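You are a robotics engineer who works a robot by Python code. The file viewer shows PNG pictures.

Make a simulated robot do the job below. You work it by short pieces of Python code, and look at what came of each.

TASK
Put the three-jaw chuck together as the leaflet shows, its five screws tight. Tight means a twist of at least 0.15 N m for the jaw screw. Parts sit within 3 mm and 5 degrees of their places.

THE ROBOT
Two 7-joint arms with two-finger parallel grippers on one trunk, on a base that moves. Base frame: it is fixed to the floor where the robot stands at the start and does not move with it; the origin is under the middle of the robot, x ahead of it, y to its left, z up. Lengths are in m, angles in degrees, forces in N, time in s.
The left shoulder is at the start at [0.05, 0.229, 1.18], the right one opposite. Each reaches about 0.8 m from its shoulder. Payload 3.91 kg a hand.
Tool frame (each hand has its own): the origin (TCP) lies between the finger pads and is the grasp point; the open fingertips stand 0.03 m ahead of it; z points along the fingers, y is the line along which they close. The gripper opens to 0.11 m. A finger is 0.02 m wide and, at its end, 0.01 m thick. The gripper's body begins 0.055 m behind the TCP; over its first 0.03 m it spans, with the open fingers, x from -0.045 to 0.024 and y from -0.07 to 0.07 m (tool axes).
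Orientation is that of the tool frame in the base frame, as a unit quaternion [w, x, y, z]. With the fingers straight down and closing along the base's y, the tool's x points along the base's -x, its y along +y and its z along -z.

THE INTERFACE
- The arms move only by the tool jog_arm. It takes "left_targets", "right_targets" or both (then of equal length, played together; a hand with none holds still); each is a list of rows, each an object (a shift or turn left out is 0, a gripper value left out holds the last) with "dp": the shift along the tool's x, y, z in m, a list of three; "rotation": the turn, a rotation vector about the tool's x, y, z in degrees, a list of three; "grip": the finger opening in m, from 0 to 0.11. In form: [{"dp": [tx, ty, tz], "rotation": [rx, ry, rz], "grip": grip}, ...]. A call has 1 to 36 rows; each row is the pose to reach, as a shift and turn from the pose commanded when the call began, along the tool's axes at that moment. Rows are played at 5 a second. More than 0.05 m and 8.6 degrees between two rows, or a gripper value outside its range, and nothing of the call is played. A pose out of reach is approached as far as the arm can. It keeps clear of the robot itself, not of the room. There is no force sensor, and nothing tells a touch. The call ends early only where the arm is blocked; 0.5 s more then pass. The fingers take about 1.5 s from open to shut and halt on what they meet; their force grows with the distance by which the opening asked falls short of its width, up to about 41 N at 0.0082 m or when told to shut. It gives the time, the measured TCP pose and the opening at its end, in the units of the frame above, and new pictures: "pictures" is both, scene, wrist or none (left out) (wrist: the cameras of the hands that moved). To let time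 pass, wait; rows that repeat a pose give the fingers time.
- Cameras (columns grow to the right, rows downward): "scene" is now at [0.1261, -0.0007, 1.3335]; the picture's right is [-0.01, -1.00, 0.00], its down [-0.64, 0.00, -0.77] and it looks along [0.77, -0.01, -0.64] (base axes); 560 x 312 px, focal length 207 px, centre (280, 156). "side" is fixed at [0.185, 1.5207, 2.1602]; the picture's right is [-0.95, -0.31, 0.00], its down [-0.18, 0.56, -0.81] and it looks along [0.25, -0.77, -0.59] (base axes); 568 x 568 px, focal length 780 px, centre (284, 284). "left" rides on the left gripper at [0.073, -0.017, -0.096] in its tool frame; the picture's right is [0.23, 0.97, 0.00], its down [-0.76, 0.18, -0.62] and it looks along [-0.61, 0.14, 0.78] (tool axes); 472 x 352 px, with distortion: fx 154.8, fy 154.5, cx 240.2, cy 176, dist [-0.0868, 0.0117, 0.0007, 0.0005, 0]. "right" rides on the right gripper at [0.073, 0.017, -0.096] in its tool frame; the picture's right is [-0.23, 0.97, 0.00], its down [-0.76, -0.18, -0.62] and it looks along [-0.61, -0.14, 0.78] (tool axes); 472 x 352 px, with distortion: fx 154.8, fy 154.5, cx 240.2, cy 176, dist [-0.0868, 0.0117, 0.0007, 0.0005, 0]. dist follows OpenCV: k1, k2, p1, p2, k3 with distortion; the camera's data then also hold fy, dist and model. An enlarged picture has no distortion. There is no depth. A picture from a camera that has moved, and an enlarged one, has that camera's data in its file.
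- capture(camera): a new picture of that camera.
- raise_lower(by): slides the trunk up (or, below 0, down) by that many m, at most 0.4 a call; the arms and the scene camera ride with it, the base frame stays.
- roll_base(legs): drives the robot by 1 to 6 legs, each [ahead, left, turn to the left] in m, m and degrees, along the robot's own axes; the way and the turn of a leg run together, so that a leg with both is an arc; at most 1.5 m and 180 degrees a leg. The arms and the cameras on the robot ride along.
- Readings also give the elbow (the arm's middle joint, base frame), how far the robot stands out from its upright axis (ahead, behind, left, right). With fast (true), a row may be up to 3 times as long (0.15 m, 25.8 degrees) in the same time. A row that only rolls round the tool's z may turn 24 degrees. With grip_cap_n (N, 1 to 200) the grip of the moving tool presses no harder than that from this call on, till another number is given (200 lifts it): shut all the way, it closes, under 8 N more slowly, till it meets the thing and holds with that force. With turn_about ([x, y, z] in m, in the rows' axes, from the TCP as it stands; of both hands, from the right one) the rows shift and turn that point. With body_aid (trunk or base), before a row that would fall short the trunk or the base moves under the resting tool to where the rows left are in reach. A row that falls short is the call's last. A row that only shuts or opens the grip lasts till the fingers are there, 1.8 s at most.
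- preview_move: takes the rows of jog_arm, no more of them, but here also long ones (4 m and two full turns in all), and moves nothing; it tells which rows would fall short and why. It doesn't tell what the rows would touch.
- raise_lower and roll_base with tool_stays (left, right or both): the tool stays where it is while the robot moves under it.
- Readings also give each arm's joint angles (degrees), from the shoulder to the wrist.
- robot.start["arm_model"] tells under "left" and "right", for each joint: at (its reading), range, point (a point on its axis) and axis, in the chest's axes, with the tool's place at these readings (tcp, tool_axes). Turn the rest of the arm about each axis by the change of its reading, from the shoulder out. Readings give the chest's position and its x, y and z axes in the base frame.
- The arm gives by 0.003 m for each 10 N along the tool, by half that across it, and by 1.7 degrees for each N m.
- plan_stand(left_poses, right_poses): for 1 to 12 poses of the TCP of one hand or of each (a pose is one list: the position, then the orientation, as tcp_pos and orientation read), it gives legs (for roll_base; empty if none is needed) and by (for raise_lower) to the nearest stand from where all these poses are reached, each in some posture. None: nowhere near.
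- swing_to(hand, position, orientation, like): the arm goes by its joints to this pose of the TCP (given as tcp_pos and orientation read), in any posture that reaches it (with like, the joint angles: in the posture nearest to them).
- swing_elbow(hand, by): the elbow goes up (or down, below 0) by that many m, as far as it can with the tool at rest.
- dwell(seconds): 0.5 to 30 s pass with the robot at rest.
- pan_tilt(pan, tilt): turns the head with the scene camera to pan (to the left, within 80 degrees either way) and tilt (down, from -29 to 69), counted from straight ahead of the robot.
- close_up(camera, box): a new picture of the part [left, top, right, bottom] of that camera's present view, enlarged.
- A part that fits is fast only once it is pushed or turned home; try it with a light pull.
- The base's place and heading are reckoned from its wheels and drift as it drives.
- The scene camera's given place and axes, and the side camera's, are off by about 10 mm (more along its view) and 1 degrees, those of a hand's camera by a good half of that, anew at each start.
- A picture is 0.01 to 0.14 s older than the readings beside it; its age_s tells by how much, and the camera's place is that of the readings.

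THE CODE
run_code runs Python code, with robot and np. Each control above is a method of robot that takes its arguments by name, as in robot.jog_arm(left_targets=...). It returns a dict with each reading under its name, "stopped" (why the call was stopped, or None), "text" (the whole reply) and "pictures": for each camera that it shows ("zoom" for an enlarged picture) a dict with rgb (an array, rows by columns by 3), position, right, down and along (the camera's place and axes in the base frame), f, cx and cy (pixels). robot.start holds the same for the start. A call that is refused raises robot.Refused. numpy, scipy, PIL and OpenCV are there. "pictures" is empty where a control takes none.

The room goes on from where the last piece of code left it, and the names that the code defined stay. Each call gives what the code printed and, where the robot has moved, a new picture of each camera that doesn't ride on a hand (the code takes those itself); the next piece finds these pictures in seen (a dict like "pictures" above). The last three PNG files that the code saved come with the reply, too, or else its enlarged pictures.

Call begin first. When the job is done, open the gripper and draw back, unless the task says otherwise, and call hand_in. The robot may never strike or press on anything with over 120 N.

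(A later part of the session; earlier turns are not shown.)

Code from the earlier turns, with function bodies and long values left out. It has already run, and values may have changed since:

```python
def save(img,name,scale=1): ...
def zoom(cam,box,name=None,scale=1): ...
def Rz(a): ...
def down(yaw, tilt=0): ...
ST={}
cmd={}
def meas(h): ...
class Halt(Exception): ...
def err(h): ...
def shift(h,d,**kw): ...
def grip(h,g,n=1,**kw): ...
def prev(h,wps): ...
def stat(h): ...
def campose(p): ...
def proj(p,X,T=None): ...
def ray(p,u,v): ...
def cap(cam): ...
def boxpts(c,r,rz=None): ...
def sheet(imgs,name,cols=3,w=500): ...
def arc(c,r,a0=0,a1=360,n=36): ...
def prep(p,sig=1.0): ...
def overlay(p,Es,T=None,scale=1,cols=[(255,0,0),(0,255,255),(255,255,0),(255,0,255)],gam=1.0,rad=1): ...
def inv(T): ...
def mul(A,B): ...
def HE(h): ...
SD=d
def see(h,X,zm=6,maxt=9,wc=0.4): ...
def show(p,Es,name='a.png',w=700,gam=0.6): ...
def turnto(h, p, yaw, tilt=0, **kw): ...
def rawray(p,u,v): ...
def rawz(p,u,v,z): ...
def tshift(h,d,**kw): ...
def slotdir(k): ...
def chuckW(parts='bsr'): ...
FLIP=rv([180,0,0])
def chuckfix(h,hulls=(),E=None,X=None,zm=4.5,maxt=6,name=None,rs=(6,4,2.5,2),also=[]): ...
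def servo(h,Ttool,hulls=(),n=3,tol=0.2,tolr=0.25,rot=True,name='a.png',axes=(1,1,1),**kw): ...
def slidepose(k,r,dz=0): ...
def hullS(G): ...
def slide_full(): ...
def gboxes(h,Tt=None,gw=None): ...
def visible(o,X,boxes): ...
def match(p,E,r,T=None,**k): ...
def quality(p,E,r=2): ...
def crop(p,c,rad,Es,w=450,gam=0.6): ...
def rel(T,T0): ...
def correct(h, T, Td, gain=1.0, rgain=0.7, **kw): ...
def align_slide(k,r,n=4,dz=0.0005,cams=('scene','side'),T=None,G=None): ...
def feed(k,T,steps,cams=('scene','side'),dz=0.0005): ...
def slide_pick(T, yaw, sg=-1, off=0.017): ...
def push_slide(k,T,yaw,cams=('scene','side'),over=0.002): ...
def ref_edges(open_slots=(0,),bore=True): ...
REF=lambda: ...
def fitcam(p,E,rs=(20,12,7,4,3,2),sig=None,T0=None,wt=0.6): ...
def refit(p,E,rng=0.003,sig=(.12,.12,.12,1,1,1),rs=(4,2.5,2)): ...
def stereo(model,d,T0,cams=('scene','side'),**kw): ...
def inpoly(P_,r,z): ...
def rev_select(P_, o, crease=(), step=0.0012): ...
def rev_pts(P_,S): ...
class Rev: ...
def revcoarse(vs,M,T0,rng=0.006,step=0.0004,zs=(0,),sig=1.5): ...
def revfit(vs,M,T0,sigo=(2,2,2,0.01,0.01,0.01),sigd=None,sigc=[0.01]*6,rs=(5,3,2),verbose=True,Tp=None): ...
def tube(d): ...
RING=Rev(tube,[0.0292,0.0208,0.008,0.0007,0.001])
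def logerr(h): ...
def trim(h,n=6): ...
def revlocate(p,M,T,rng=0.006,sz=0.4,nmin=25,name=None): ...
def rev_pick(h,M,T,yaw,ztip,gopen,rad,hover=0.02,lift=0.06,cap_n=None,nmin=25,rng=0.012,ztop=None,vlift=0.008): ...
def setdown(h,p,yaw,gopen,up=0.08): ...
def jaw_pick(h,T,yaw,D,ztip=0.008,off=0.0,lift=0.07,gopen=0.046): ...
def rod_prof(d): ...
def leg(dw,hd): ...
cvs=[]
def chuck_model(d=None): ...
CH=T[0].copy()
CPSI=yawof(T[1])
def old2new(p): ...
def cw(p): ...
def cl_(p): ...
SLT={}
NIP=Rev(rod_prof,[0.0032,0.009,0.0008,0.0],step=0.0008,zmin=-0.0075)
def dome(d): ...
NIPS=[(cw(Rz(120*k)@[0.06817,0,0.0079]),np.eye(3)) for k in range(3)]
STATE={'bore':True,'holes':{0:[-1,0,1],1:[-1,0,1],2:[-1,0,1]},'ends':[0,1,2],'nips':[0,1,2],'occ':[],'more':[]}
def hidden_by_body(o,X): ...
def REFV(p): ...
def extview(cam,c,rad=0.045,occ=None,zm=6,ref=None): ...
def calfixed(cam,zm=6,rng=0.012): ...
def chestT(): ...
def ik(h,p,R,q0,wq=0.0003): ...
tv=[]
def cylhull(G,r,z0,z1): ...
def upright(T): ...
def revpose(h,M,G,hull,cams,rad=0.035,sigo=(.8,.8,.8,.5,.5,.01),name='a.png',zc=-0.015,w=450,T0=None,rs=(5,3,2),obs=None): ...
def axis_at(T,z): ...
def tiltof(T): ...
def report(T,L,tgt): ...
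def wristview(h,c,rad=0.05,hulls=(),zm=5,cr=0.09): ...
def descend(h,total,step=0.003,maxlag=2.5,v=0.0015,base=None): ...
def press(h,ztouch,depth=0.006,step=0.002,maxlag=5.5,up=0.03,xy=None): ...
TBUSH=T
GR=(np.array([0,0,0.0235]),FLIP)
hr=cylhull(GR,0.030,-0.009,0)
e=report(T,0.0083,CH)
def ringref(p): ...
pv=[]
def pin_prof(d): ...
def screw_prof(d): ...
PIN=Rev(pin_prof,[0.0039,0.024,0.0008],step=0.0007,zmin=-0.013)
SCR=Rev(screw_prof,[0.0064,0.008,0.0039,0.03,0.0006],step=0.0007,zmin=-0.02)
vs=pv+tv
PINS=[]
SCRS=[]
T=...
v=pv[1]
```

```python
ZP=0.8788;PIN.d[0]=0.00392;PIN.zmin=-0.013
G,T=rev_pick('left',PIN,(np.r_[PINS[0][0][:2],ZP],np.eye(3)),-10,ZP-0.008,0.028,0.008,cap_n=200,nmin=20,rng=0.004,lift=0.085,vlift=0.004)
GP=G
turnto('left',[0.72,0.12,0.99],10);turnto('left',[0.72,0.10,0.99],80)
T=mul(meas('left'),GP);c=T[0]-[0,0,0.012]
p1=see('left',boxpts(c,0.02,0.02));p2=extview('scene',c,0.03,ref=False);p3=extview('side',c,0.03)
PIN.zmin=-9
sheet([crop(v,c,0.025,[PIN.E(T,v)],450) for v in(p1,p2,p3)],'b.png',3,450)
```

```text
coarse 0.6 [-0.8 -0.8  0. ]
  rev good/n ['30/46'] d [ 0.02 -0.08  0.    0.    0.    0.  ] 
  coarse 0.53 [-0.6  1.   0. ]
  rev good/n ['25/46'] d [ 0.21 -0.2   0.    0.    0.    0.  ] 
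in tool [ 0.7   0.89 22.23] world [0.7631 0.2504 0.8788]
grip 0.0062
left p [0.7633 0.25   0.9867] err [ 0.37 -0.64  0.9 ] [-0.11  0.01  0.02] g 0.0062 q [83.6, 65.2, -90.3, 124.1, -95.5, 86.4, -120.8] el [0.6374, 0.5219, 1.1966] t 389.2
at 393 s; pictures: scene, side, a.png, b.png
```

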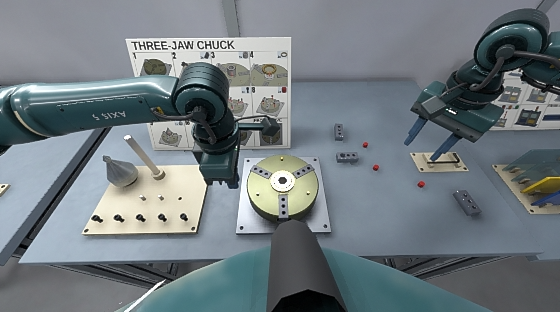

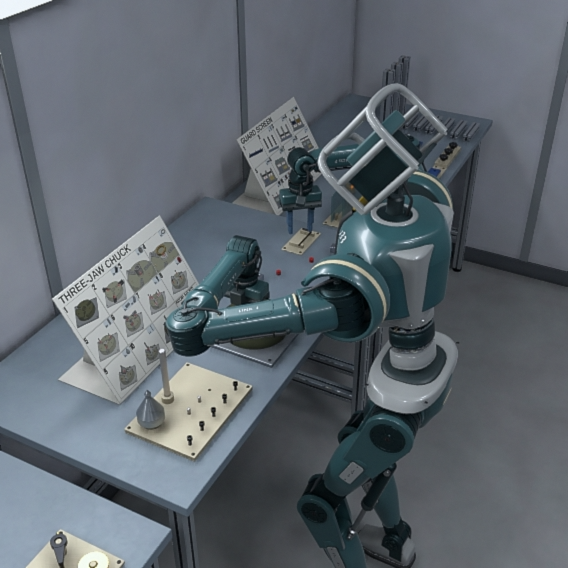

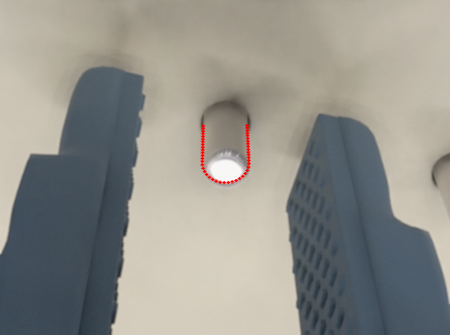

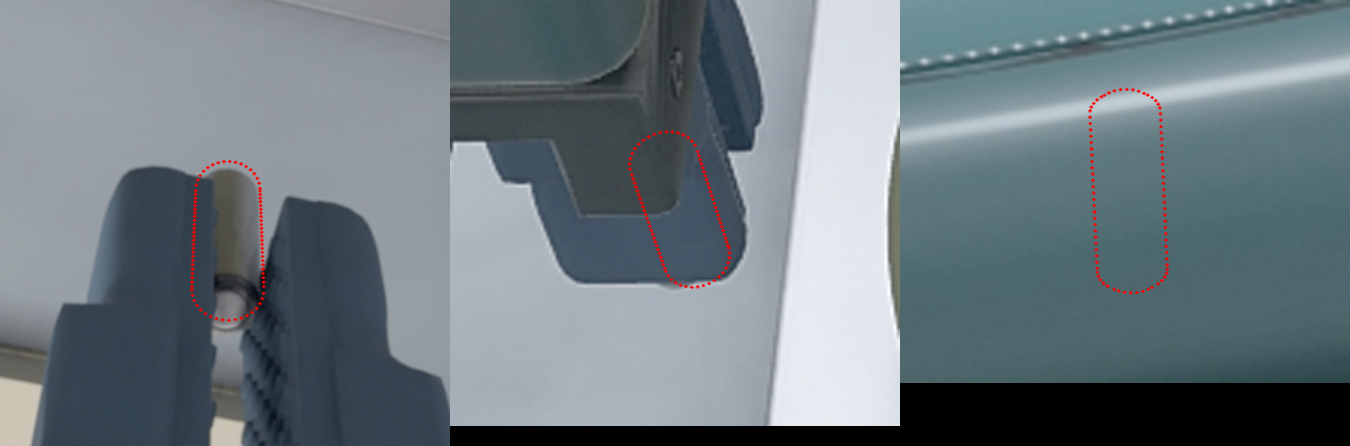

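```python
def headyaw(P_,h):
    o=campose(cap('scene'))[0];a=np.degrees(np.arctan2(*(o-P_)[1::-1]));return a%360 if h=='left' else a%360-360
def hole(k,j,z=0): return SLT[k][0]+SLT[k][1]@[j*SD[2],0,z]
GP=(np.array([-0.0005,0,0.0218]),FLIP);PIN.h=0.024;hp=cylhull(GP,0.005,-0.026,0)
H=hole(2,0);yw=headyaw(H,'left');print(yw)
turnto('left',[*H[:2],0.99],yw);turnto('left',H+[0,0,0.024+0.0218+0.006],yw,v=0.015);stat('left')
T=revpose('left',PIN,GP,hp,('left','scene'),rad=0.022,zc=-0.015,sigo=(1,1,1,1,1,.01));e=report(T,0.024,H)
T,d=revfit(revpose.vs,PIN,T,sigo=(1,1,1,1,1,.01),sigd=[.2,2,.2]);report(T,d[1],H);print(rel(T,revpose.tool)[:3])
```

```text
178.36862182352658
left p [0.7818 0.0395 0.9534] err [ 1.06  1.22 -1.13] [-0.11  0.23  0.03] g 0.0062 q [74.4, 23.9, -84.3, 100.7, -103.9, 91.9, 84.3] el [0.7399, 0.3384, 1.1391] t 397.3
  wrist ref n=168 med=0.24 [ 0.7   0.34 -0.94 -0.1   0.27  0.08]
  rev good/n ['10/85', '46/85'] d [-0.2  -0.35 -2.5   1.37  0.85  0.  ] 
  tip-tgt [-0.58  0.49  2.57] tilt [ 1.12 -1.27]
  rev good/n ['8/85', '47/85'] d [-0.02 -0.06  0.12  0.22 -0.08  0.  ] [ 3.89 24.23  0.79]
  tip-tgt [-0.57  0.52  2.47] tilt [ 1.04 -1.48]
[-0.7   0.42 24.18]
at 397 s; pictures: scene, side, a.png
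```

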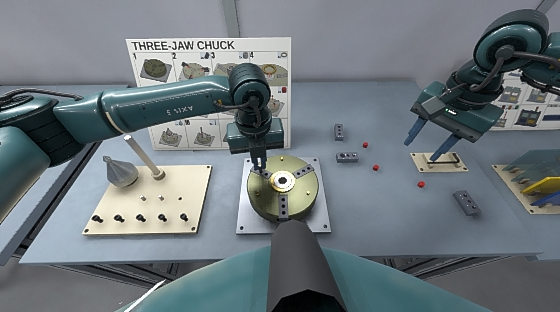

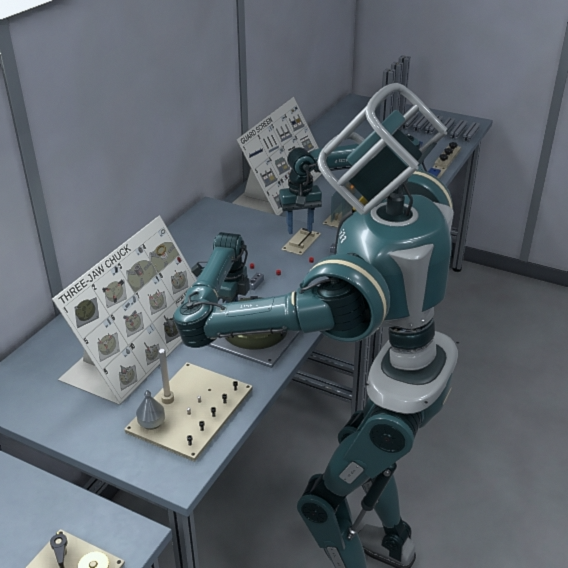

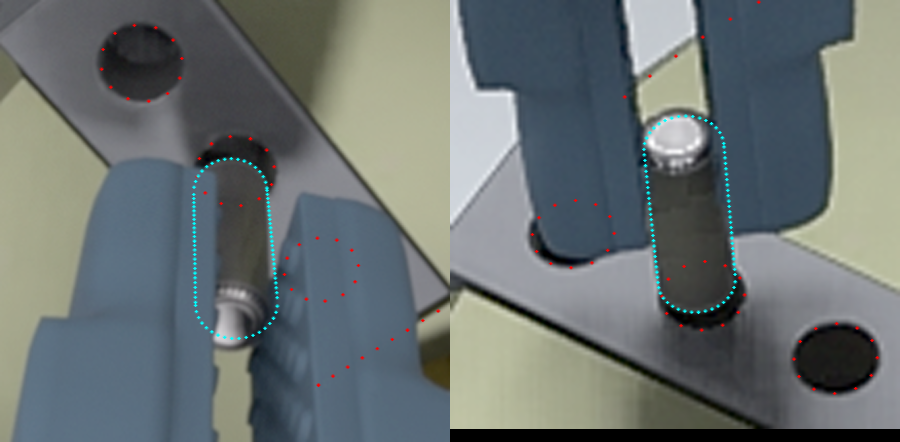

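```python
shift('left',[0,0,0.03],v=0.015)
def obspose(h,az,dist,dz,tilt=45,c=None):
    c=CH if c is None else c;R=down(az-180,tilt);cam=c+[dist*np.cos(np.radians(az)),dist*np.sin(np.radians(az)),dz]
    return cam-R@HE(h)[0],R
po=obspose('right',255,0.32,0.14);print(po[0],prev('right',[(np.array([0.70,-0.30,1.05]),down(-170)),(np.array([0.70,-0.28,1.05]),down(-285)),po]))
turnto('right',[0.69,-0.28,1.05],-285,grip=0.11);stat('right');turnto('right',po[0],-285,45);stat('right')
def obsview(h,c,rad):
    p=see(h,np.vstack([boxpts(c,rad,0.015),boxpts(CH,0.092,0.001)]),6,maxt=6)
    o='left' if h=='right' else 'right';p['occ']=gboxes(o)+STATE['occ']
    T,d,n,e=refit(p,REFV(p));p['T']=T
    if n<60 or e>0.5: print('  obs ref weak',n,e,d)
    return p
p=obsview('right',mul(meas('left'),GP)[0],0.03);show(p,[REFV(p)],w=1000)
```

```text
[ 0.7036 -0.2091  1.0275] right hand would fall short: row 2, 3 (row 2: joint 7 at its end (1 is at the shoulder); short by 0.002 m and 41.0 degrees; another posture of the arm reaches the last pose; with body_aid the robot looks for a place from which the rows are in reach)
right p [ 0.6899 -0.28    1.0501] err [-0.1  0.   0.1] [0.09 0.07 0.05] g 0.1098 q [82.8, 66.5, -78.4, 119.3, -90.0, 95.8, 147.4] el [0.4556, -0.4656, 1.2098] t 405.0
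right p [ 0.7036 -0.2116  1.0278] err [ 0.   -2.47  0.3 ] [0.2  0.05 0.17] g 0.1098 q [64.3, 75.3, -73.0, 116.7, -62.4, 56.1, 122.8] el [0.4007, -0.4772, 1.1849] t 407.0
at 407 s; pictures: scene, side, a.png
```

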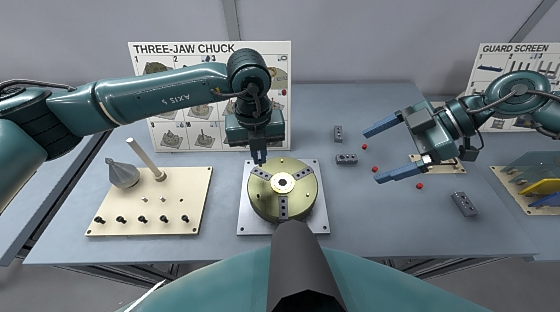

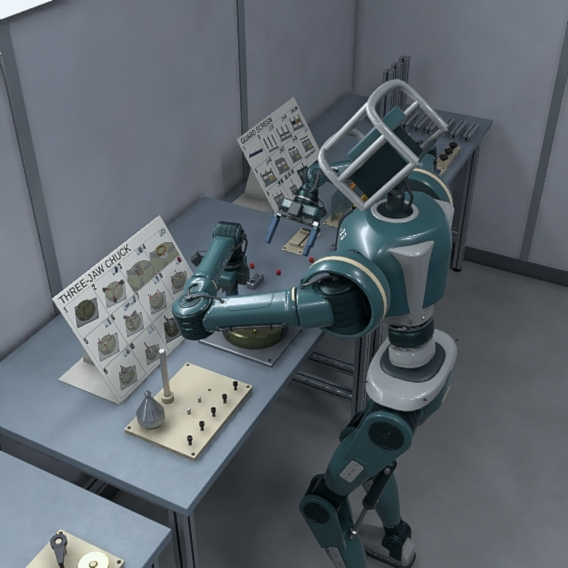

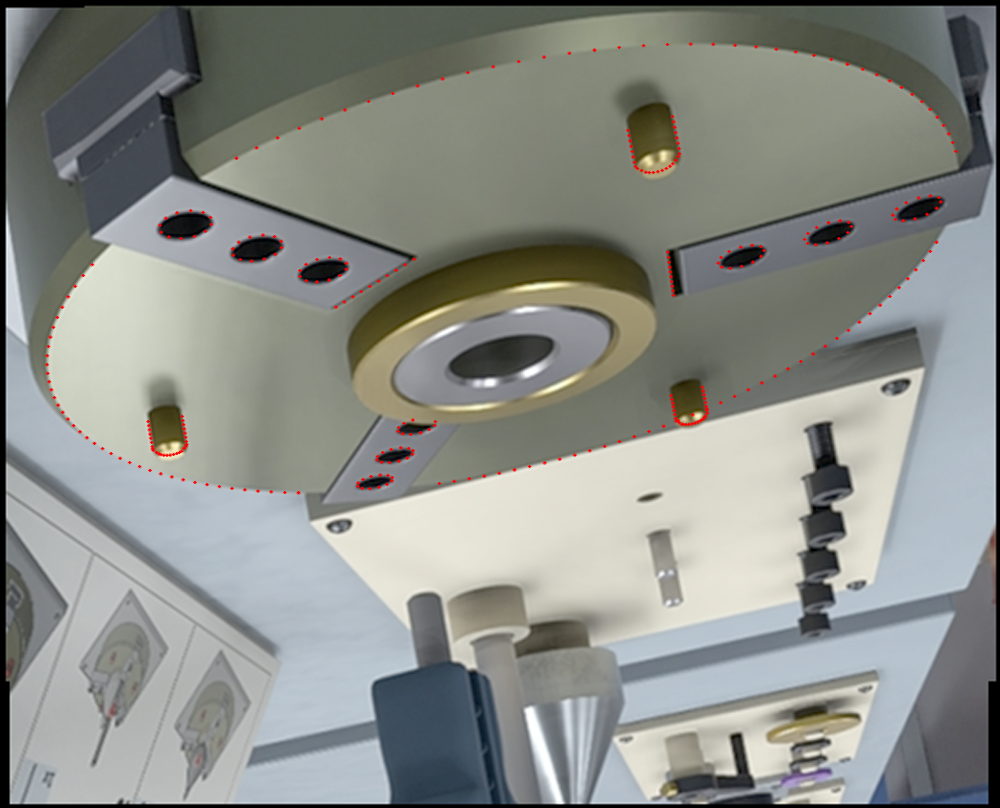

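```python
NIP.crease=()
for k in range(3):
    T,d=revfit(cvs+[p],NIP,(NIPS[k][0]+[0,0,0.0007],np.eye(3)),sigo=(.3,.3,.5,.01,.01,.01),sigd=[.2,.01,.3,.01],rs=(3,2));print(cl_(T[0]))
def gboxes(h,Tt=None,gw=None):
    Tt=meas(h) if Tt is None else Tt;gw=ST[h+'_grip_width'] if gw is None else gw;B=[]
    for s in(-1,1):
        B.append((Tt,*np.sort([[-.0104,s*(gw/2+.0004),0],[.0104,s*(gw/2+.012),.0303]],0)))
        B.append((Tt,*np.sort([[-.0104,s*(gw/2+.0004),-.06],[.0104,s*(gw/2+.018),.002]],0)))
    B.append((Tt,np.array([-.028,-.072,-.125]),np.array([.026,.072,-.054])))
    B.append((Tt,np.array([-.045,-.045,-.24]),np.array([.045,.045,-.12])))
    return B
def revpose(h,M,G,hull,cams,rad=0.035,sigo=(.8,.8,.8,.5,.5,.01),name='a.png',zc=-0.015,w=450,T0=None,rs=(5,3,2),sigd=None):
    tool=meas(h);T=mul(tool,G) if T0 is None else T0;c=T[0]+T[1]@[0,0,zc];vs=[]
    if h in cams:
        pw=wristview(h,c,rad+0.01,hulls=[hull]);tool=pw['tool']
        for k in('_g','_v'): pw.pop(k)
        prep(pw);pw['occ']=gboxes(h,tool)+STATE['occ'];vs.append(pw)
        if T0 is None: T=mul(tool,G)
    revpose.tool=tool
    box=(T,np.array([-1,-1,0])*M.d[0]*0.9+[0,0,-M.h],np.array([1,1,0])*M.d[0]*0.9)
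    for cam in cams:
        if cam==h: continue
        STATE['occ'].append(box)
        try: p=obsview(cam,c,rad) if cam in('left','right') else extview(cam,c,rad)
        finally: STATE['occ'].pop()
        p['occ']=gboxes(h,tool)+STATE['occ'];vs.append(p)
    T0=upright(T);T,d=revfit(vs,M,T0,sigo=sigo,rs=rs,sigd=sigd);revpose.d=d
    if name: sheet([crop(v,c,rad,[REFV(v),M.E(T,v,d)],w) for v in vs],name,len(vs),w)
    revpose.vs=vs;g=mul(inv(tool),T);revpose.G=g;print('  in hand',np.round(g[0]*1000,2),'tilt',np.round(np.degrees(g[1][:2,2]),2));return T
PIN=Rev(pin_prof,[0.00392,0.025,0.0008],step=0.0007,crease=(4,));PIN.h=0.025
GP=(np.array([-0.0005,0,0.0212]),FLIP)
T=revpose('left',PIN,GP,hp,('left','scene','right'),rad=0.02,zc=-0.013,sigo=(1,1,1,1,1,.01),sigd=[.2,2,.2],rs=(6,4,3,2))
```

```text
rev good/n ['24/28', '23/28', '24/28', '17/28', '29/29', '31/31'] d [-0.07  0.02  0.4   0.    0.    0.  ] [3.48 7.9  1.36 0.  ]
[68.1   0.01  9.  ]
  rev good/n ['25/28', '23/28', '23/28', '24/28', '19/27', '26/30'] d [0.01 0.02 0.25 0.   0.   0.  ] [3.46 7.9  1.34 0.  ]
[-34.08  59.06   8.85]
  rev good/n ['24/28', '18/28', '25/29', '25/28', '21/28', '30/30'] d [-0.04  0.04  0.48  0.    0.    0.  ] [3.44 7.9  1.22 0.  ]
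[-34.13 -59.     9.08]
  wrist ref n=230 med=0.24 [ 0.24 -1.29 -0.2  -0.08  0.27  0.06]
  rev good/n ['39/110', '53/110', '43/96'] d [-0.53  0.23 -0.73 -0.08  0.03  0.  ] [ 3.84 25.95  0.82]
  in hand [-1.03 -0.22 21.93] tilt [ 0.03 -0.08]
at 407 s; pictures: a.png
```

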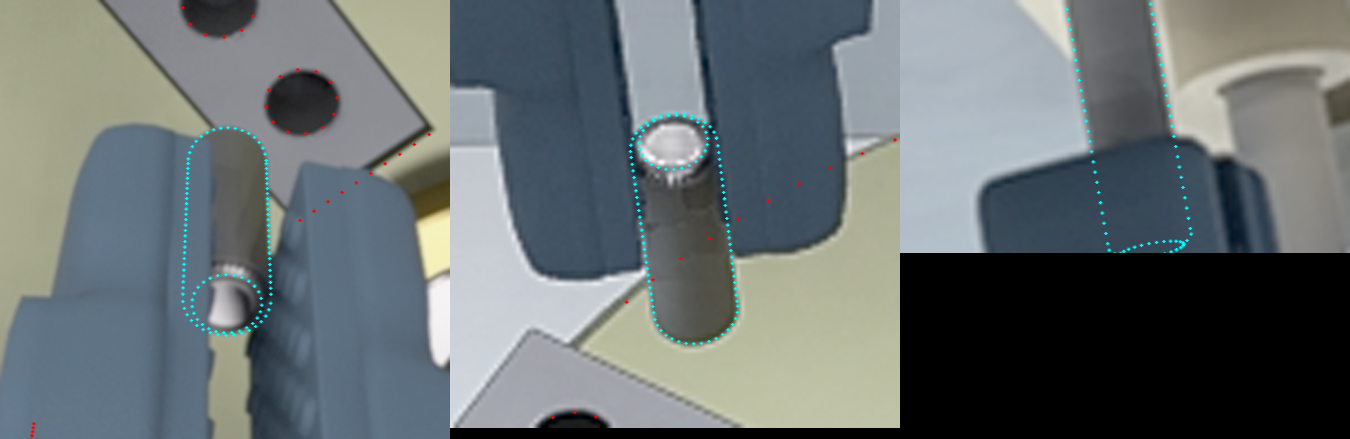

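```python
NIP.d=np.array([0.00346,0.009,0.0013,0]);NIP.zmin=-0.008;NIPS=[(cw(Rz(120*k)@[0.06815,0,0.009]),np.eye(3)) for k in range(3)]
def crop(p,c,rad,Es,w=450,gam=0.6):
    uv=proj(p,boxpts(c,rad*0.85,rad*0.6));x0,y0=np.maximum(uv.min(0),0).astype(int);x1,y1=uv.max(0).astype(int)
    q=dict(p);q['rgb']=p['rgb'][y0:y1,x0:x1];q['cx']=p['cx']-x0;q['cy']=p['cy']-y0
    if q['rgb'].size==0: return np.zeros((w,w,3),np.uint8)
    im=overlay(q,Es,scale=w/q['rgb'].shape[1],gam=gam)
    return im[::-1,::-1].copy() if campose(p)[1][2,1]>0.8 else im
PIN.d=np.array([0.0039,0.026,0.0008]);PIN.h=0.026;GP=revpose.G;hp=cylhull((GP[0],FLIP),0.005,-0.027,0)
def line_up(h,M,G,hull,L,tgt,gap,cams,n=4,tol=0.2,rad=0.02,sigo=(.15,.15,.2,.15,.15,.01),name='a.png',**kw):
    for i in range(n):
        T=revpose(h,M,G,hull,cams,rad=rad,zc=-L+0.006,sigo=sigo,rs=(3,2),name=name,w=380,**kw);e=report(T,L,tgt)
        if (np.hypot(*e[:2])<tol/1000 and abs(e[2]-gap)<0.001) or i==n-1: break
        g=1.0 if np.hypot(*e[:2])>0.0008 else 0.7
        shift(h,[-e[0]*g,-e[1]*g,gap-e[2] if abs(e[2]-gap)>0.0007 else 0],hold=1,v=0.01)
    return T,e
e=report(T,0.026,H);shift('left',[-e[0],-e[1],0.003-e[2]],v=0.01,hold=1)
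T,e=line_up('left',PIN,GP,hp,0.026,H,0.0015,('left','right'),tol=0.25)
d_,lag=descend('left',e[2]+0.005,step=0.0022,base=err('left')[0][2]*0.5)
T=revpose('left',PIN,GP,hp,('left','right'),rad=0.02,zc=-0.02,sigo=(.3,.3,.5,.5,.5,.01),name='b.png',w=380);report(T,0.026,H)
```

```text
tip-tgt [-1.02 -1.15 33.67] tilt [0.3  0.15]
  wrist ref n=173 med=0.29 [ 0.19 -0.57  0.92 -0.09  0.22  0.04]
  rev good/n ['37/112', '39/97'] d [ 0.06  0.03 -0.21  0.02 -0.05  0.  ] 
  in hand [-0.97 -0.25 22.14] tilt [-0.03 -0.06]
  tip-tgt [0.07 0.76 3.91] tilt [0.2  0.15]
  wrist ref n=174 med=0.26 [ 0.   -0.93  1.2  -0.04  0.28  0.07]
  rev good/n ['36/112', '37/97'] d [ 0.01  0.02 -0.31  0.04 -0.05  0.  ] 
  in hand [-1.02 -0.23 22.24] tilt [-0.03 -0.03]
  tip-tgt [-0.26 -0.1   1.69] tilt [0.26 0.08]
  wrist ref n=167 med=0.29 [ 0.27 -1.17  1.12 -0.08  0.24  0.05]
  rev good/n ['38/112', '36/97'] d [ 0.03  0.01 -0.23  0.09 -0.09  0.  ] 
  in hand [-1.   -0.23 22.17] tilt [-0.06  0.02]
  tip-tgt [ 0.25 -0.28  1.68] tilt [0.19 0.07]
  wrist ref n=168 med=0.30 [ 0.46 -1.24  1.04 -0.07  0.25  0.06]
  rev good/n ['35/112', '36/97'] d [ 0.01  0.02 -0.29  0.07 -0.07  0.  ] 
  in hand [-1.02 -0.24 22.22] tilt [-0.05 -0.  ]
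  tip-tgt [ 0.23 -0.14  1.54] tilt [0.21 0.07]
descend 6.5 lags [1.1, 0.5, 0.3]
  wrist ref n=148 med=0.25 [ 0.61 -0.99  0.48 -0.08  0.23  0.12]
  rev good/n ['21/112', '21/99'] d [ 0.12 -0.05 -0.03  0.28 -0.01  0.  ] 
  in hand [-0.92 -0.17 21.96] tilt [0.02 0.2 ]
  tip-tgt [ 0.48  0.11 -5.3 ] tilt [ 0.24 -0.12]
at 412 s; pictures: scene, side, a.png, b.png
```

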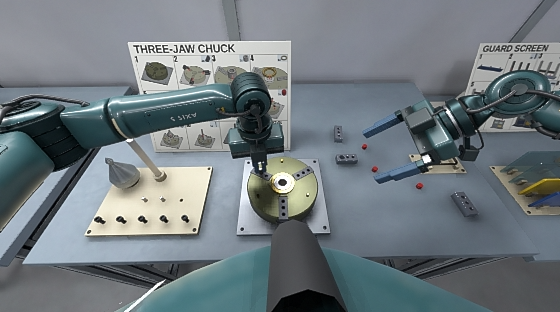

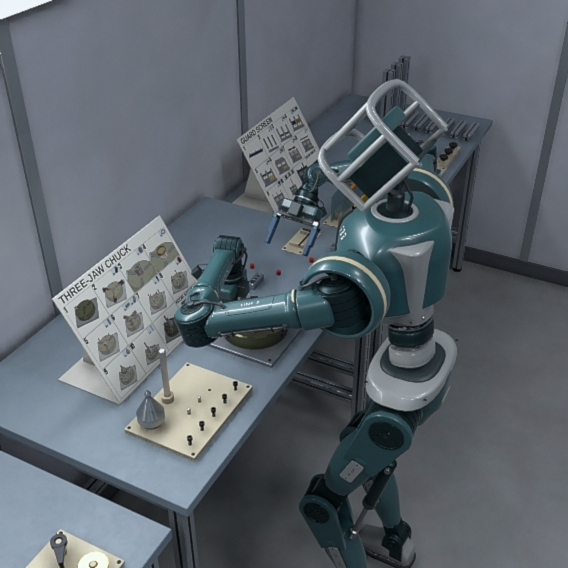

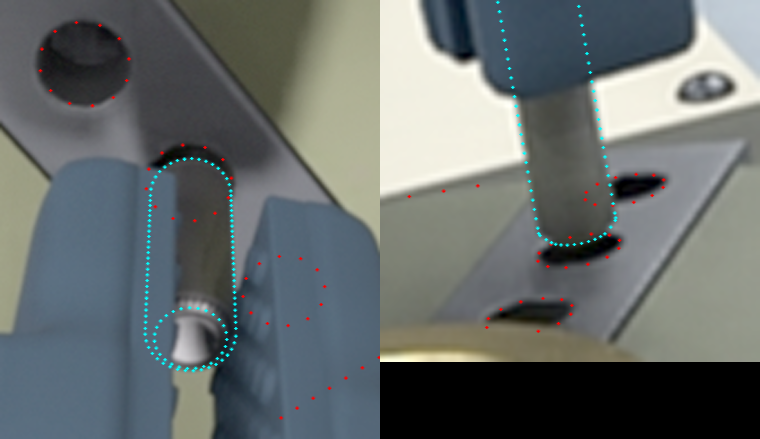

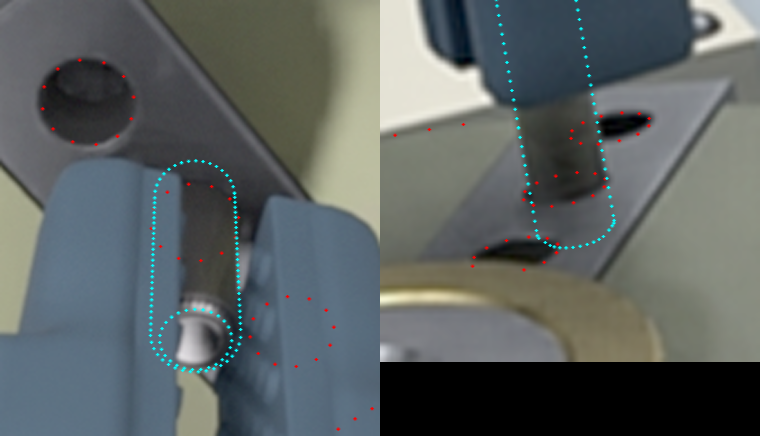

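```python
d_,lag=descend('left',0.0112,step=0.002,base=0.5,maxlag=3.5)
print('tips above slide',(meas('left')[0][2]-0.03-H[2])*1000)
grip('left',0.022,2);shift('left',[0,0,0.03],v=0.01,hold=1)
def seated(M,H,h0,zmin,cams=('left','scene','right'),h='left',name='a.png',rad=0.02):
    z0=M.zmin;M.zmin=zmin;T0=(H+[0,0,h0],np.eye(3))
    vs=[wristview(c,H,0.03) if c==h else (obsview(c,H,0.02) if c in('left','right') else extview(c,H,0.02)) for c in cams]
    T=revcoarse(vs,M,T0,rng=0.0008,zs=np.arange(-0.008,0.0081,0.0005))
    T,_=revfit(vs,M,T,sigo=(.4,.4,1,.01,.01,.01),rs=(3,2))
    if name: sheet([crop(v,H+[0,0,h0/2],rad,[M.E(T,v)],330) for v in vs],name,3,330)
    M.zmin=z0;print('  top rel',np.round((T[0]-H)*1000,2));return T
T=seated(PIN,H,0.011,-0.006)
```

```text
descend 8.0 lags [-0.2, 1.2, 3.1, 5.1]
tips above slide 9.773902868147832
  wrist ref n=199 med=0.35 [-0.01 -0.57  0.29 -0.07  0.15  0.04]
  coarse 0.78 [0.8 0.4 4. ]
  rev good/n ['33/55', '33/54', '27/42'] d [-0.24  0.07 -0.18  0.    0.    0.  ] 
  top rel [ 0.56  0.47 14.82]
at 417 s; pictures: scene, side, a.png
```

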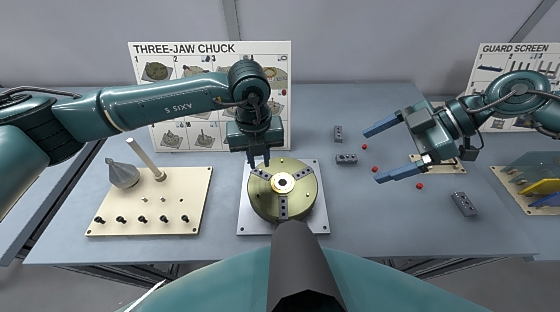

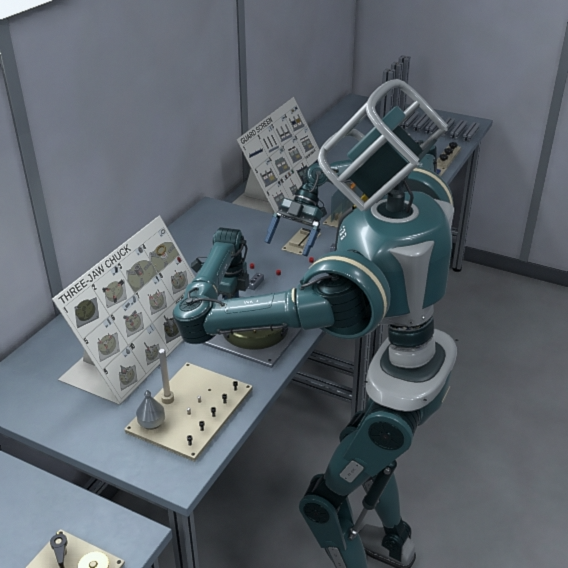

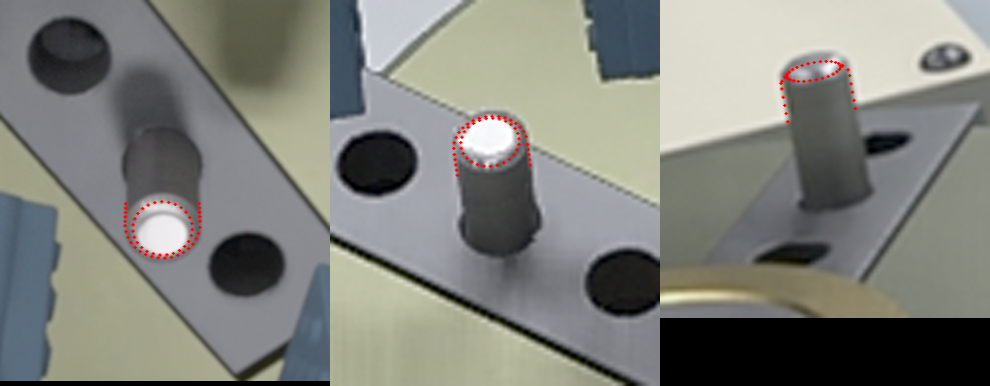

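```python
PIN.d[2]=0.0011
grip('left',0.0,2);press('left',H[2]+0.0157,depth=0.008,maxlag=7.5);grip('left',0.022,2)
T=seated(PIN,H,0.015,-0.012)
v=cvs[0];sheet([crop(v,hole(k,0),0.028,[arc(hole(k,j,-0.010),SD[3],n=20) for j in(-1,0,1)],450) for k in(0,2)],'b.png',2,450)
```

```text
descend 10.0 lags [1.2, 2.7, 5.0, 7.0, 9.0]
  tip z at press 17.4
  wrist ref n=198 med=0.34 [-0.56  0.12  0.16 -0.07  0.12  0.09]
  coarse 0.78 [0.8 0.8 0. ]
  rev good/n ['38/65', '52/64', '44/54'] d [-0.08 -0.36 -0.17  0.    0.    0.  ] 
  top rel [ 0.72  0.44 14.83]
at 424 s; pictures: scene, side, a.png, b.png
```

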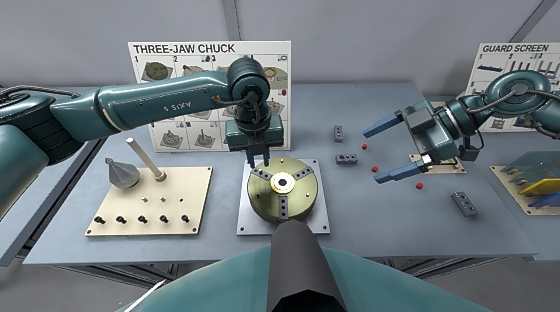

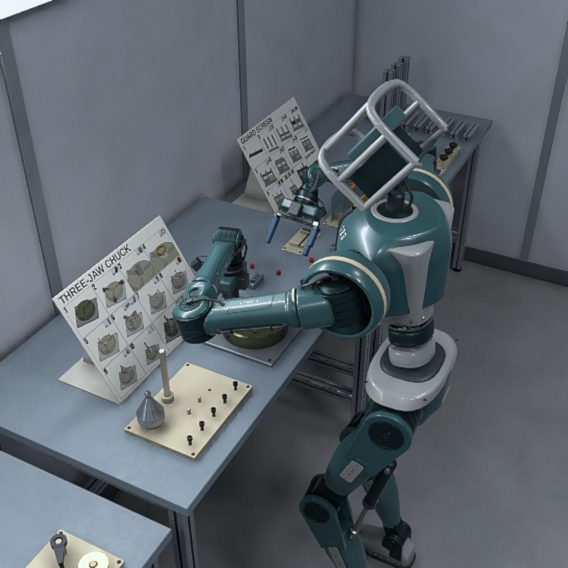

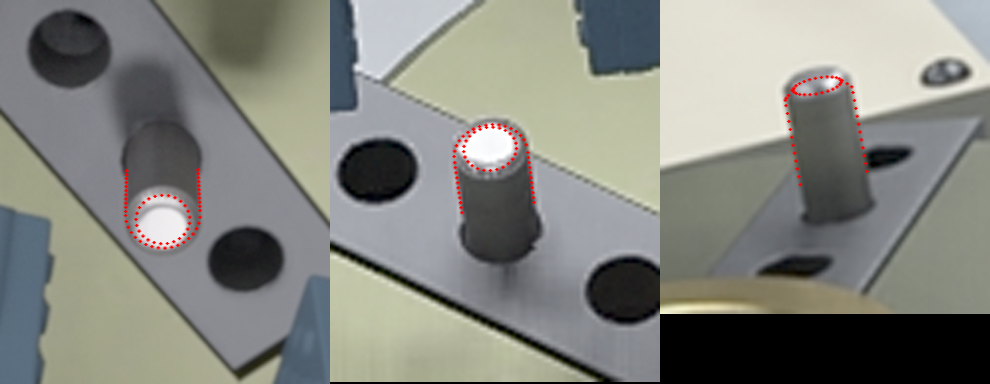

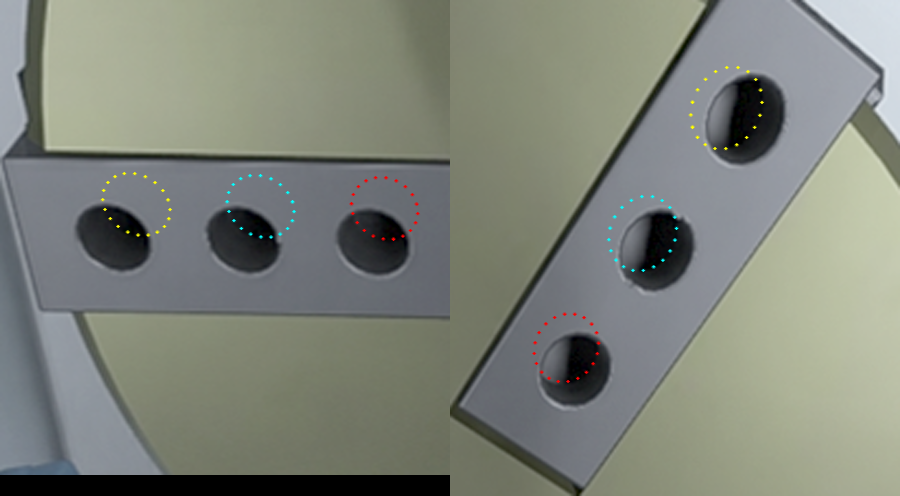

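```python
PIN=Rev(pin_prof,[0.0039,0.026,0.001],step=0.0007);PIN.h=0.026
PINTOP={2:T}
def pinbox(H): return ((H,np.eye(3)),np.array([-.0045,-.0045,0]),np.array([.0045,.0045,.0165]))
STATE['holes'][2]=[-1,1];STATE['occ'].append(pinbox(H))
def left_to_tray(p,gopen):
    z=max(0.99,cmd['left'][0][2]);shift('left',[0,0,z-cmd['left'][0][2]])
    turnto('left',[0.71,0.10,z],10,grip=gopen);turnto('left',[min(p[0],0.765),p[1],z],-10)
def do_pin(i,k):
    left_to_tray(PINS[i][0],0.028);PIN.zmin=-0.013
    G,T=rev_pick('left',PIN,(np.r_[PINS[i][0][:2]+[-0.0007,0],0.8785],np.eye(3)),-10,ZP-0.008,0.028,0.008,nmin=20,rng=0.004,lift=0.085,vlift=0.004)
    PIN.zmin=-9
    if not 0.005<ST['left_grip_width']<0.009: raise Halt('no pin')
    H=hole(k,0);yw=headyaw(H,'left')
    turnto('left',[0.75,cmd['left'][0][1],0.99],-10);turnto('left',[0.72,0.12,0.99],10);turnto('left',[*H[:2],0.99],yw)
    turnto('left',H+[0,0,0.048+0.022],yw,v=0.015)
    G=(np.array([-0.0005,0,0.022]),FLIP)
    T=revpose('left',PIN,G,hp,('left','scene','right'),rad=0.02,zc=-0.013,sigo=(1,.4,1,.7,.7,.01),rs=(6,4,3,2),w=330);G=revpose.G
    e=report(T,0.026,H);shift('left',[-e[0],-e[1],0.002-e[2]],v=0.01,hold=1)
    T,e=line_up('left',PIN,G,hp,0.026,H,0.0015,('left','right'),tol=0.3,name=None,n=3)
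    d_,lag=descend('left',e[2]+0.0145,step=0.0025,base=0.5,maxlag=3.5)
    tip=(meas('left')[0][2]-0.048-H[2])*1000;print('pin tip about',tip)
    if tip>-7: raise Halt('pin not in')
    grip('left',0.022,2);shift('left',[0,0,0.022],v=0.01);grip('left',0.0,2);press('left',H[2]+0.0165,depth=0.005,maxlag=5);grip('left',0.022,2)
    PINTOP[k]=seated(PIN,H,0.016,-0.012,name='b.png')
    STATE['holes'][k]=[-1,1];STATE['occ'].append(pinbox(H))
do_pin(1,1)
```

```text
coarse 0.6 [0.4 0.4 0. ]
  rev good/n ['29/42'] d [-0.25  0.09  0.    0.    0.    0.  ] 
  coarse 0.57 [-0.2 -1.   0. ]
  rev good/n ['29/42'] d [0.09 0.12 0.   0.   0.   0.  ] 
in tool [ 0.53 -1.18 21.93] world [0.771  0.2942 0.8785]
grip 0.0064
left p [0.7707 0.2933 0.9886] err [ 0.28 -0.75  2.8 ] [-0.13 -0.22 -0.21] g 0.0064 q [81.5, 72.1, -89.8, 122.7, -96.5, 84.6, -129.3] el [0.6079, 0.5442, 1.2098] t 438.7
  wrist ref n=226 med=0.34 [ 0.21 -0.25 -0.47 -0.05  0.04 -0.01]
  rev good/n ['41/85', '39/85', '39/86'] d [ 0.16  0.39  0.4  -0.82  0.52  0.  ] 
  in hand [-0.51 -0.42 21.6 ] tilt [ 0.16 -0.96]
  tip-tgt [-0.36 -0.08 21.93] tilt [0.56 0.87]
  wrist ref n=134 med=0.33 [ 1.13 -0.7  -0.83 -0.04  0.08 -0.  ]
  rev good/n ['29/85', '36/87'] d [ 0.02  0.03  0.08 -0.07 -0.02  0.  ] 
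  in hand [-0.5  -0.46 21.52] tilt [ 0.12 -1.01]
  tip-tgt [ 0.91 -0.44  1.73] tilt [0.57 0.93]
  wrist ref n=145 med=0.30 [ 0.43 -1.39  0.24 -0.07  0.08 -0.05]
  rev good/n ['30/85', '35/87'] d [ 0.04 -0.    0.09  0.04 -0.04  0.  ] 
  in hand [-0.47 -0.44 21.51] tilt [ 0.14 -0.91]
  tip-tgt [-0.66 -0.7   2.8 ] tilt [0.55 0.85]
  wrist ref n=134 med=0.33 [ 0.22 -0.   -0.54 -0.07  0.02 -0.01]
  rev good/n ['29/85', '35/87'] d [ 0.04  0.    0.04 -0.07 -0.07  0.  ] 
  in hand [-0.47 -0.44 21.55] tilt [ 0.08 -0.99]
  tip-tgt [-0.16  1.35  0.67] tilt [0.46 0.96]
descend 15.0 lags [-0.4, -0.3, 1.9, 1.6, 2.1, 4.5]
pin tip about -9.262372353875502
descend 7.0 lags [0.8, 1.0, 3.0, 3.9]
  tip z at press 16.1
  wrist ref n=218 med=0.34 [ 0.5  -0.84  0.35 -0.17  0.02 -0.04]
  coarse 0.72 [ 0.  -0.4 -2. ]
  rev good/n ['22/40', '31/39', '32/41'] d [0.25 0.34 0.13 0.   0.   0.  ] 
  top rel [ 0.25 -0.06 14.13]
at 460 s; pictures: scene, side, a.png, b.png
```

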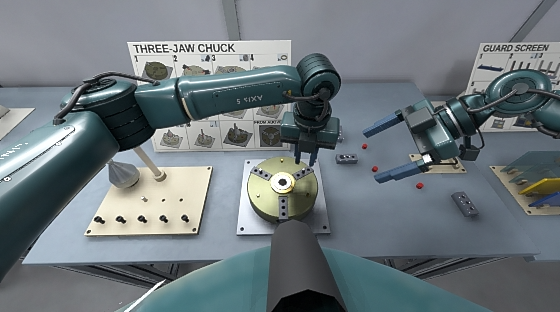

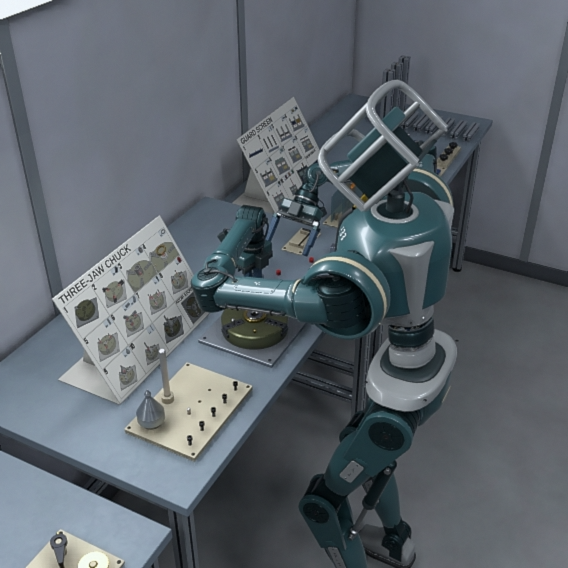

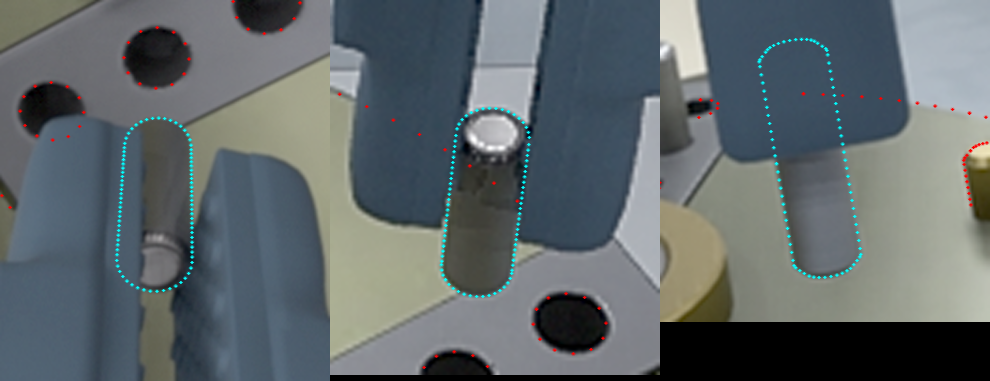

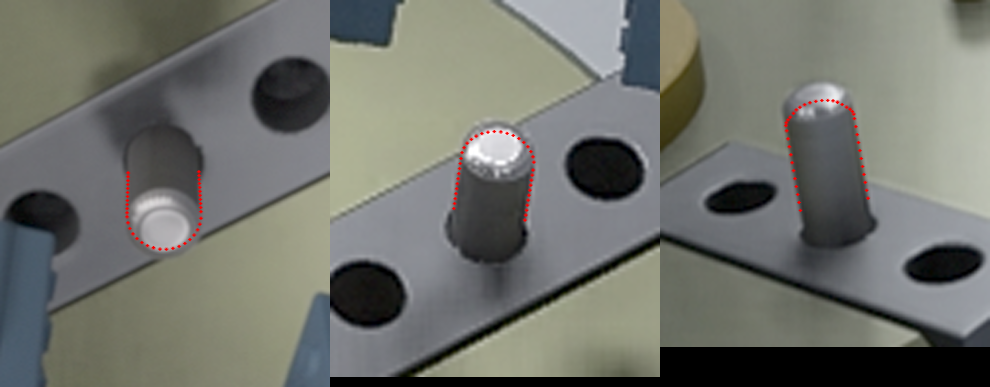

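```python
def line_up(h,M,G,hull,L,tgt,gap,cams,n=4,tol=0.2,rad=0.02,sigo=(.15,.15,.2,.15,.15,.01),name='a.png',**kw):
    n=max(n,5)
    for i in range(n):
        T=revpose(h,M,G,hull,cams,rad=rad,zc=-L+0.006,sigo=sigo,rs=(3,2),name=name,w=380,**kw);e=report(T,L,tgt)
        if (np.hypot(*e[:2])<(tol+0.08*i)/1000 and abs(e[2]-gap)<0.0012) or i==n-1: break
        g=0.9 if np.hypot(*e[:2])>0.0015 else 0.55
        shift(h,[-e[0]*g,-e[1]*g,(gap-e[2])*0.8 if abs(e[2]-gap)>0.001 else 0],hold=1,v=0.01)
    return T,e
do_pin(2,0)
```

```text
coarse 0.62 [ 0.8 -0.4  0. ]
  rev good/n ['31/42'] d [-0.09 -0.07  0.    0.    0.    0.  ] 
  coarse 0.57 [-0.2  0.6  0. ]
  rev good/n ['22/42'] d [-0.01 -0.09  0.    0.    0.    0.  ] 
in tool [ 0.69 -0.16 22.07] world [0.7795 0.3387 0.8785]
grip 0.0064
left p [0.7789 0.3378 0.9862] err [-0.06 -0.34  0.4 ] [0.   0.   0.13] g 0.0064 q [76.7, 77.9, -85.8, 119.3, -96.8, 83.7, -138.2] el [0.5789, 0.5592, 1.2097] t 475.0
  wrist ref n=269 med=0.26 [ 0.26  0.71  0.43 -0.06  0.1  -0.08]
  rev good/n ['42/85', '15/85', '29/87'] d [ 0.62  0.29  0.67 -0.7   0.85  0.  ] 
  in hand [ 0.04 -0.43 21.33] tilt [ 0.67 -0.88]
  tip-tgt [-0.08  0.75 23.1 ] tilt [0.95 0.76]
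  wrist ref n=259 med=0.27 [ 1.14  1.04  0.76 -0.03  0.08 -0.1 ]
  rev good/n ['36/85', '36/85'] d [-0.07 -0.03 -0.52 -0.02 -0.19  0.  ] 
  in hand [-0.02 -0.38 21.85] tilt [ 0.48 -0.86]
  tip-tgt [0.92 0.31 1.81] tilt [0.74 0.76]
  wrist ref n=257 med=0.24 [ 0.25  0.45  0.58 -0.07  0.05 -0.09]
  rev good/n ['32/85', '37/85'] d [-0.04 -0.02 -0.41 -0.01 -0.17  0.  ] 
  in hand [-0.   -0.4  21.74] tilt [ 0.5  -0.85]
  tip-tgt [-0.44 -0.46  1.74] tilt [0.73 0.79]
  wrist ref n=258 med=0.22 [-0.01  0.16 -0.47 -0.07  0.04 -0.11]
  rev good/n ['38/85', '36/85'] d [-0.06 -0.02 -0.39 -0.05 -0.16  0.  ] 
  in hand [-0.02 -0.4  21.72] tilt [ 0.51 -0.89]
  tip-tgt [-0.47 -0.51  0.71] tilt [0.74 0.82]
  wrist ref n=255 med=0.25 [ 0.34 -0.14 -0.02 -0.08  0.04 -0.08]
  rev good/n ['39/85', '37/85'] d [-0.02 -0.01 -0.48 -0.04 -0.17  0.  ] 
  in hand [ 0.02 -0.42 21.81] tilt [ 0.5  -0.88]
  tip-tgt [ 0.19 -0.53  1.07] tilt [0.72 0.83]
  wrist ref n=251 med=0.26 [ 0.26 -0.4  -0.12 -0.07  0.05 -0.1 ]
  rev good/n ['39/85', '36/85'] d [-0.03 -0.01 -0.5  -0.05 -0.13  0.  ] 
  in hand [ 0.02 -0.41 21.83] tilt [ 0.53 -0.89]
  tip-tgt [-0.02 -0.5   0.95] tilt [0.77 0.82]
descend 15.0 lags [1.8, -0.5, 0.6, 0.2, 1.5, 3.9]
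pin tip about -9.68179352059295
descend 7.0 lags [-0.9, 0.7, 2.6, 3.6]
  tip z at press 15.7
  wrist ref n=279 med=0.30 [ 0.14  0.21  1.04 -0.16  0.02 -0.13]
  coarse 0.68 [-0.4 -0.4 -2.5]
  rev good/n ['22/40', '26/40', '32/41'] d [-0.14 -0.07  0.04  0.    0.    0.  ] 
  top rel [-0.54 -0.47 13.54]
at 499 s; pictures: scene, side, a.png, b.png
```

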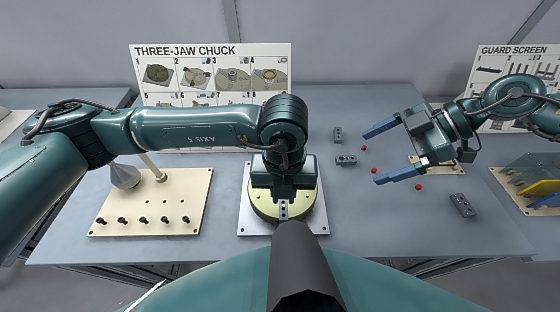

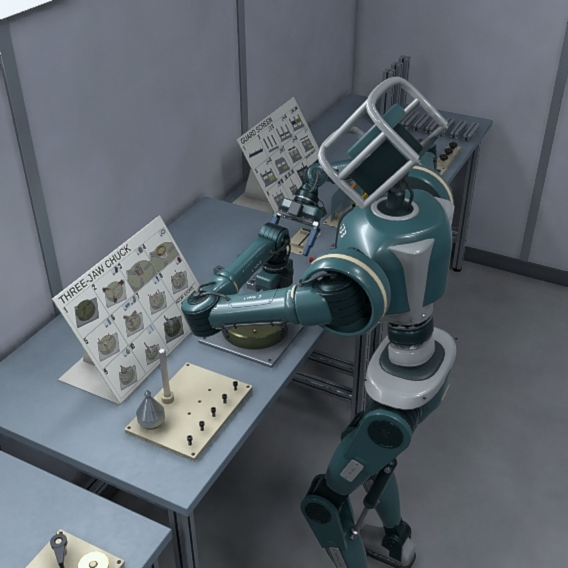

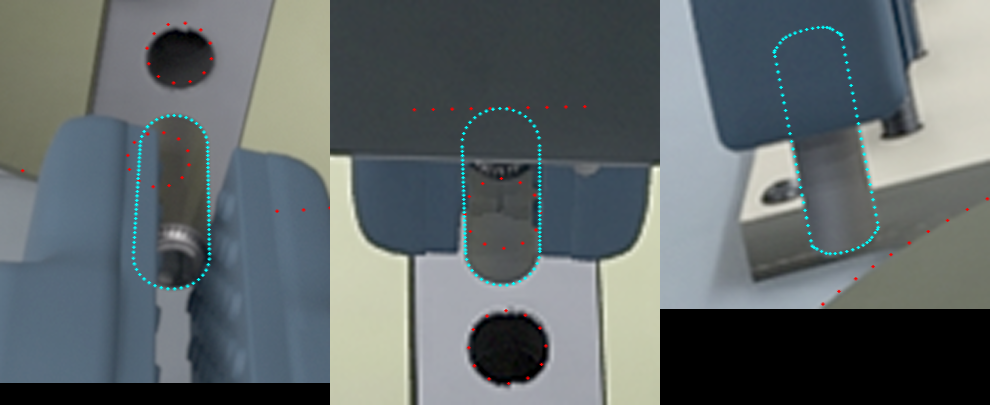

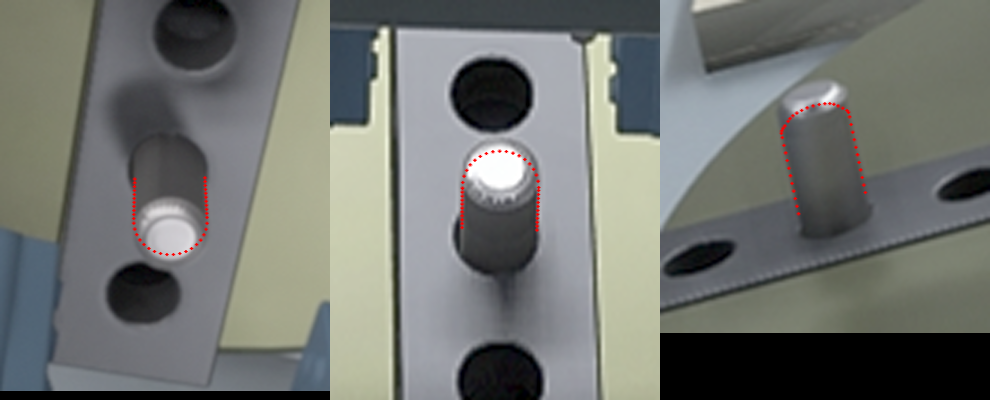

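```python
left_to_tray([0.73,0.30],0.03);turnto('left',[0.72,0.40,1.05],-10)
sc=cap('scene')
a=zoom('scene',[163,84,256,136]);b=zoom('scene',[205,106,298,158])
save(a['rgb'],'a.png',2.5);save(b['rgb'],'b.png',2.5)
```

```text
at 508 s; pictures: scene, side, a.png, b.png
```

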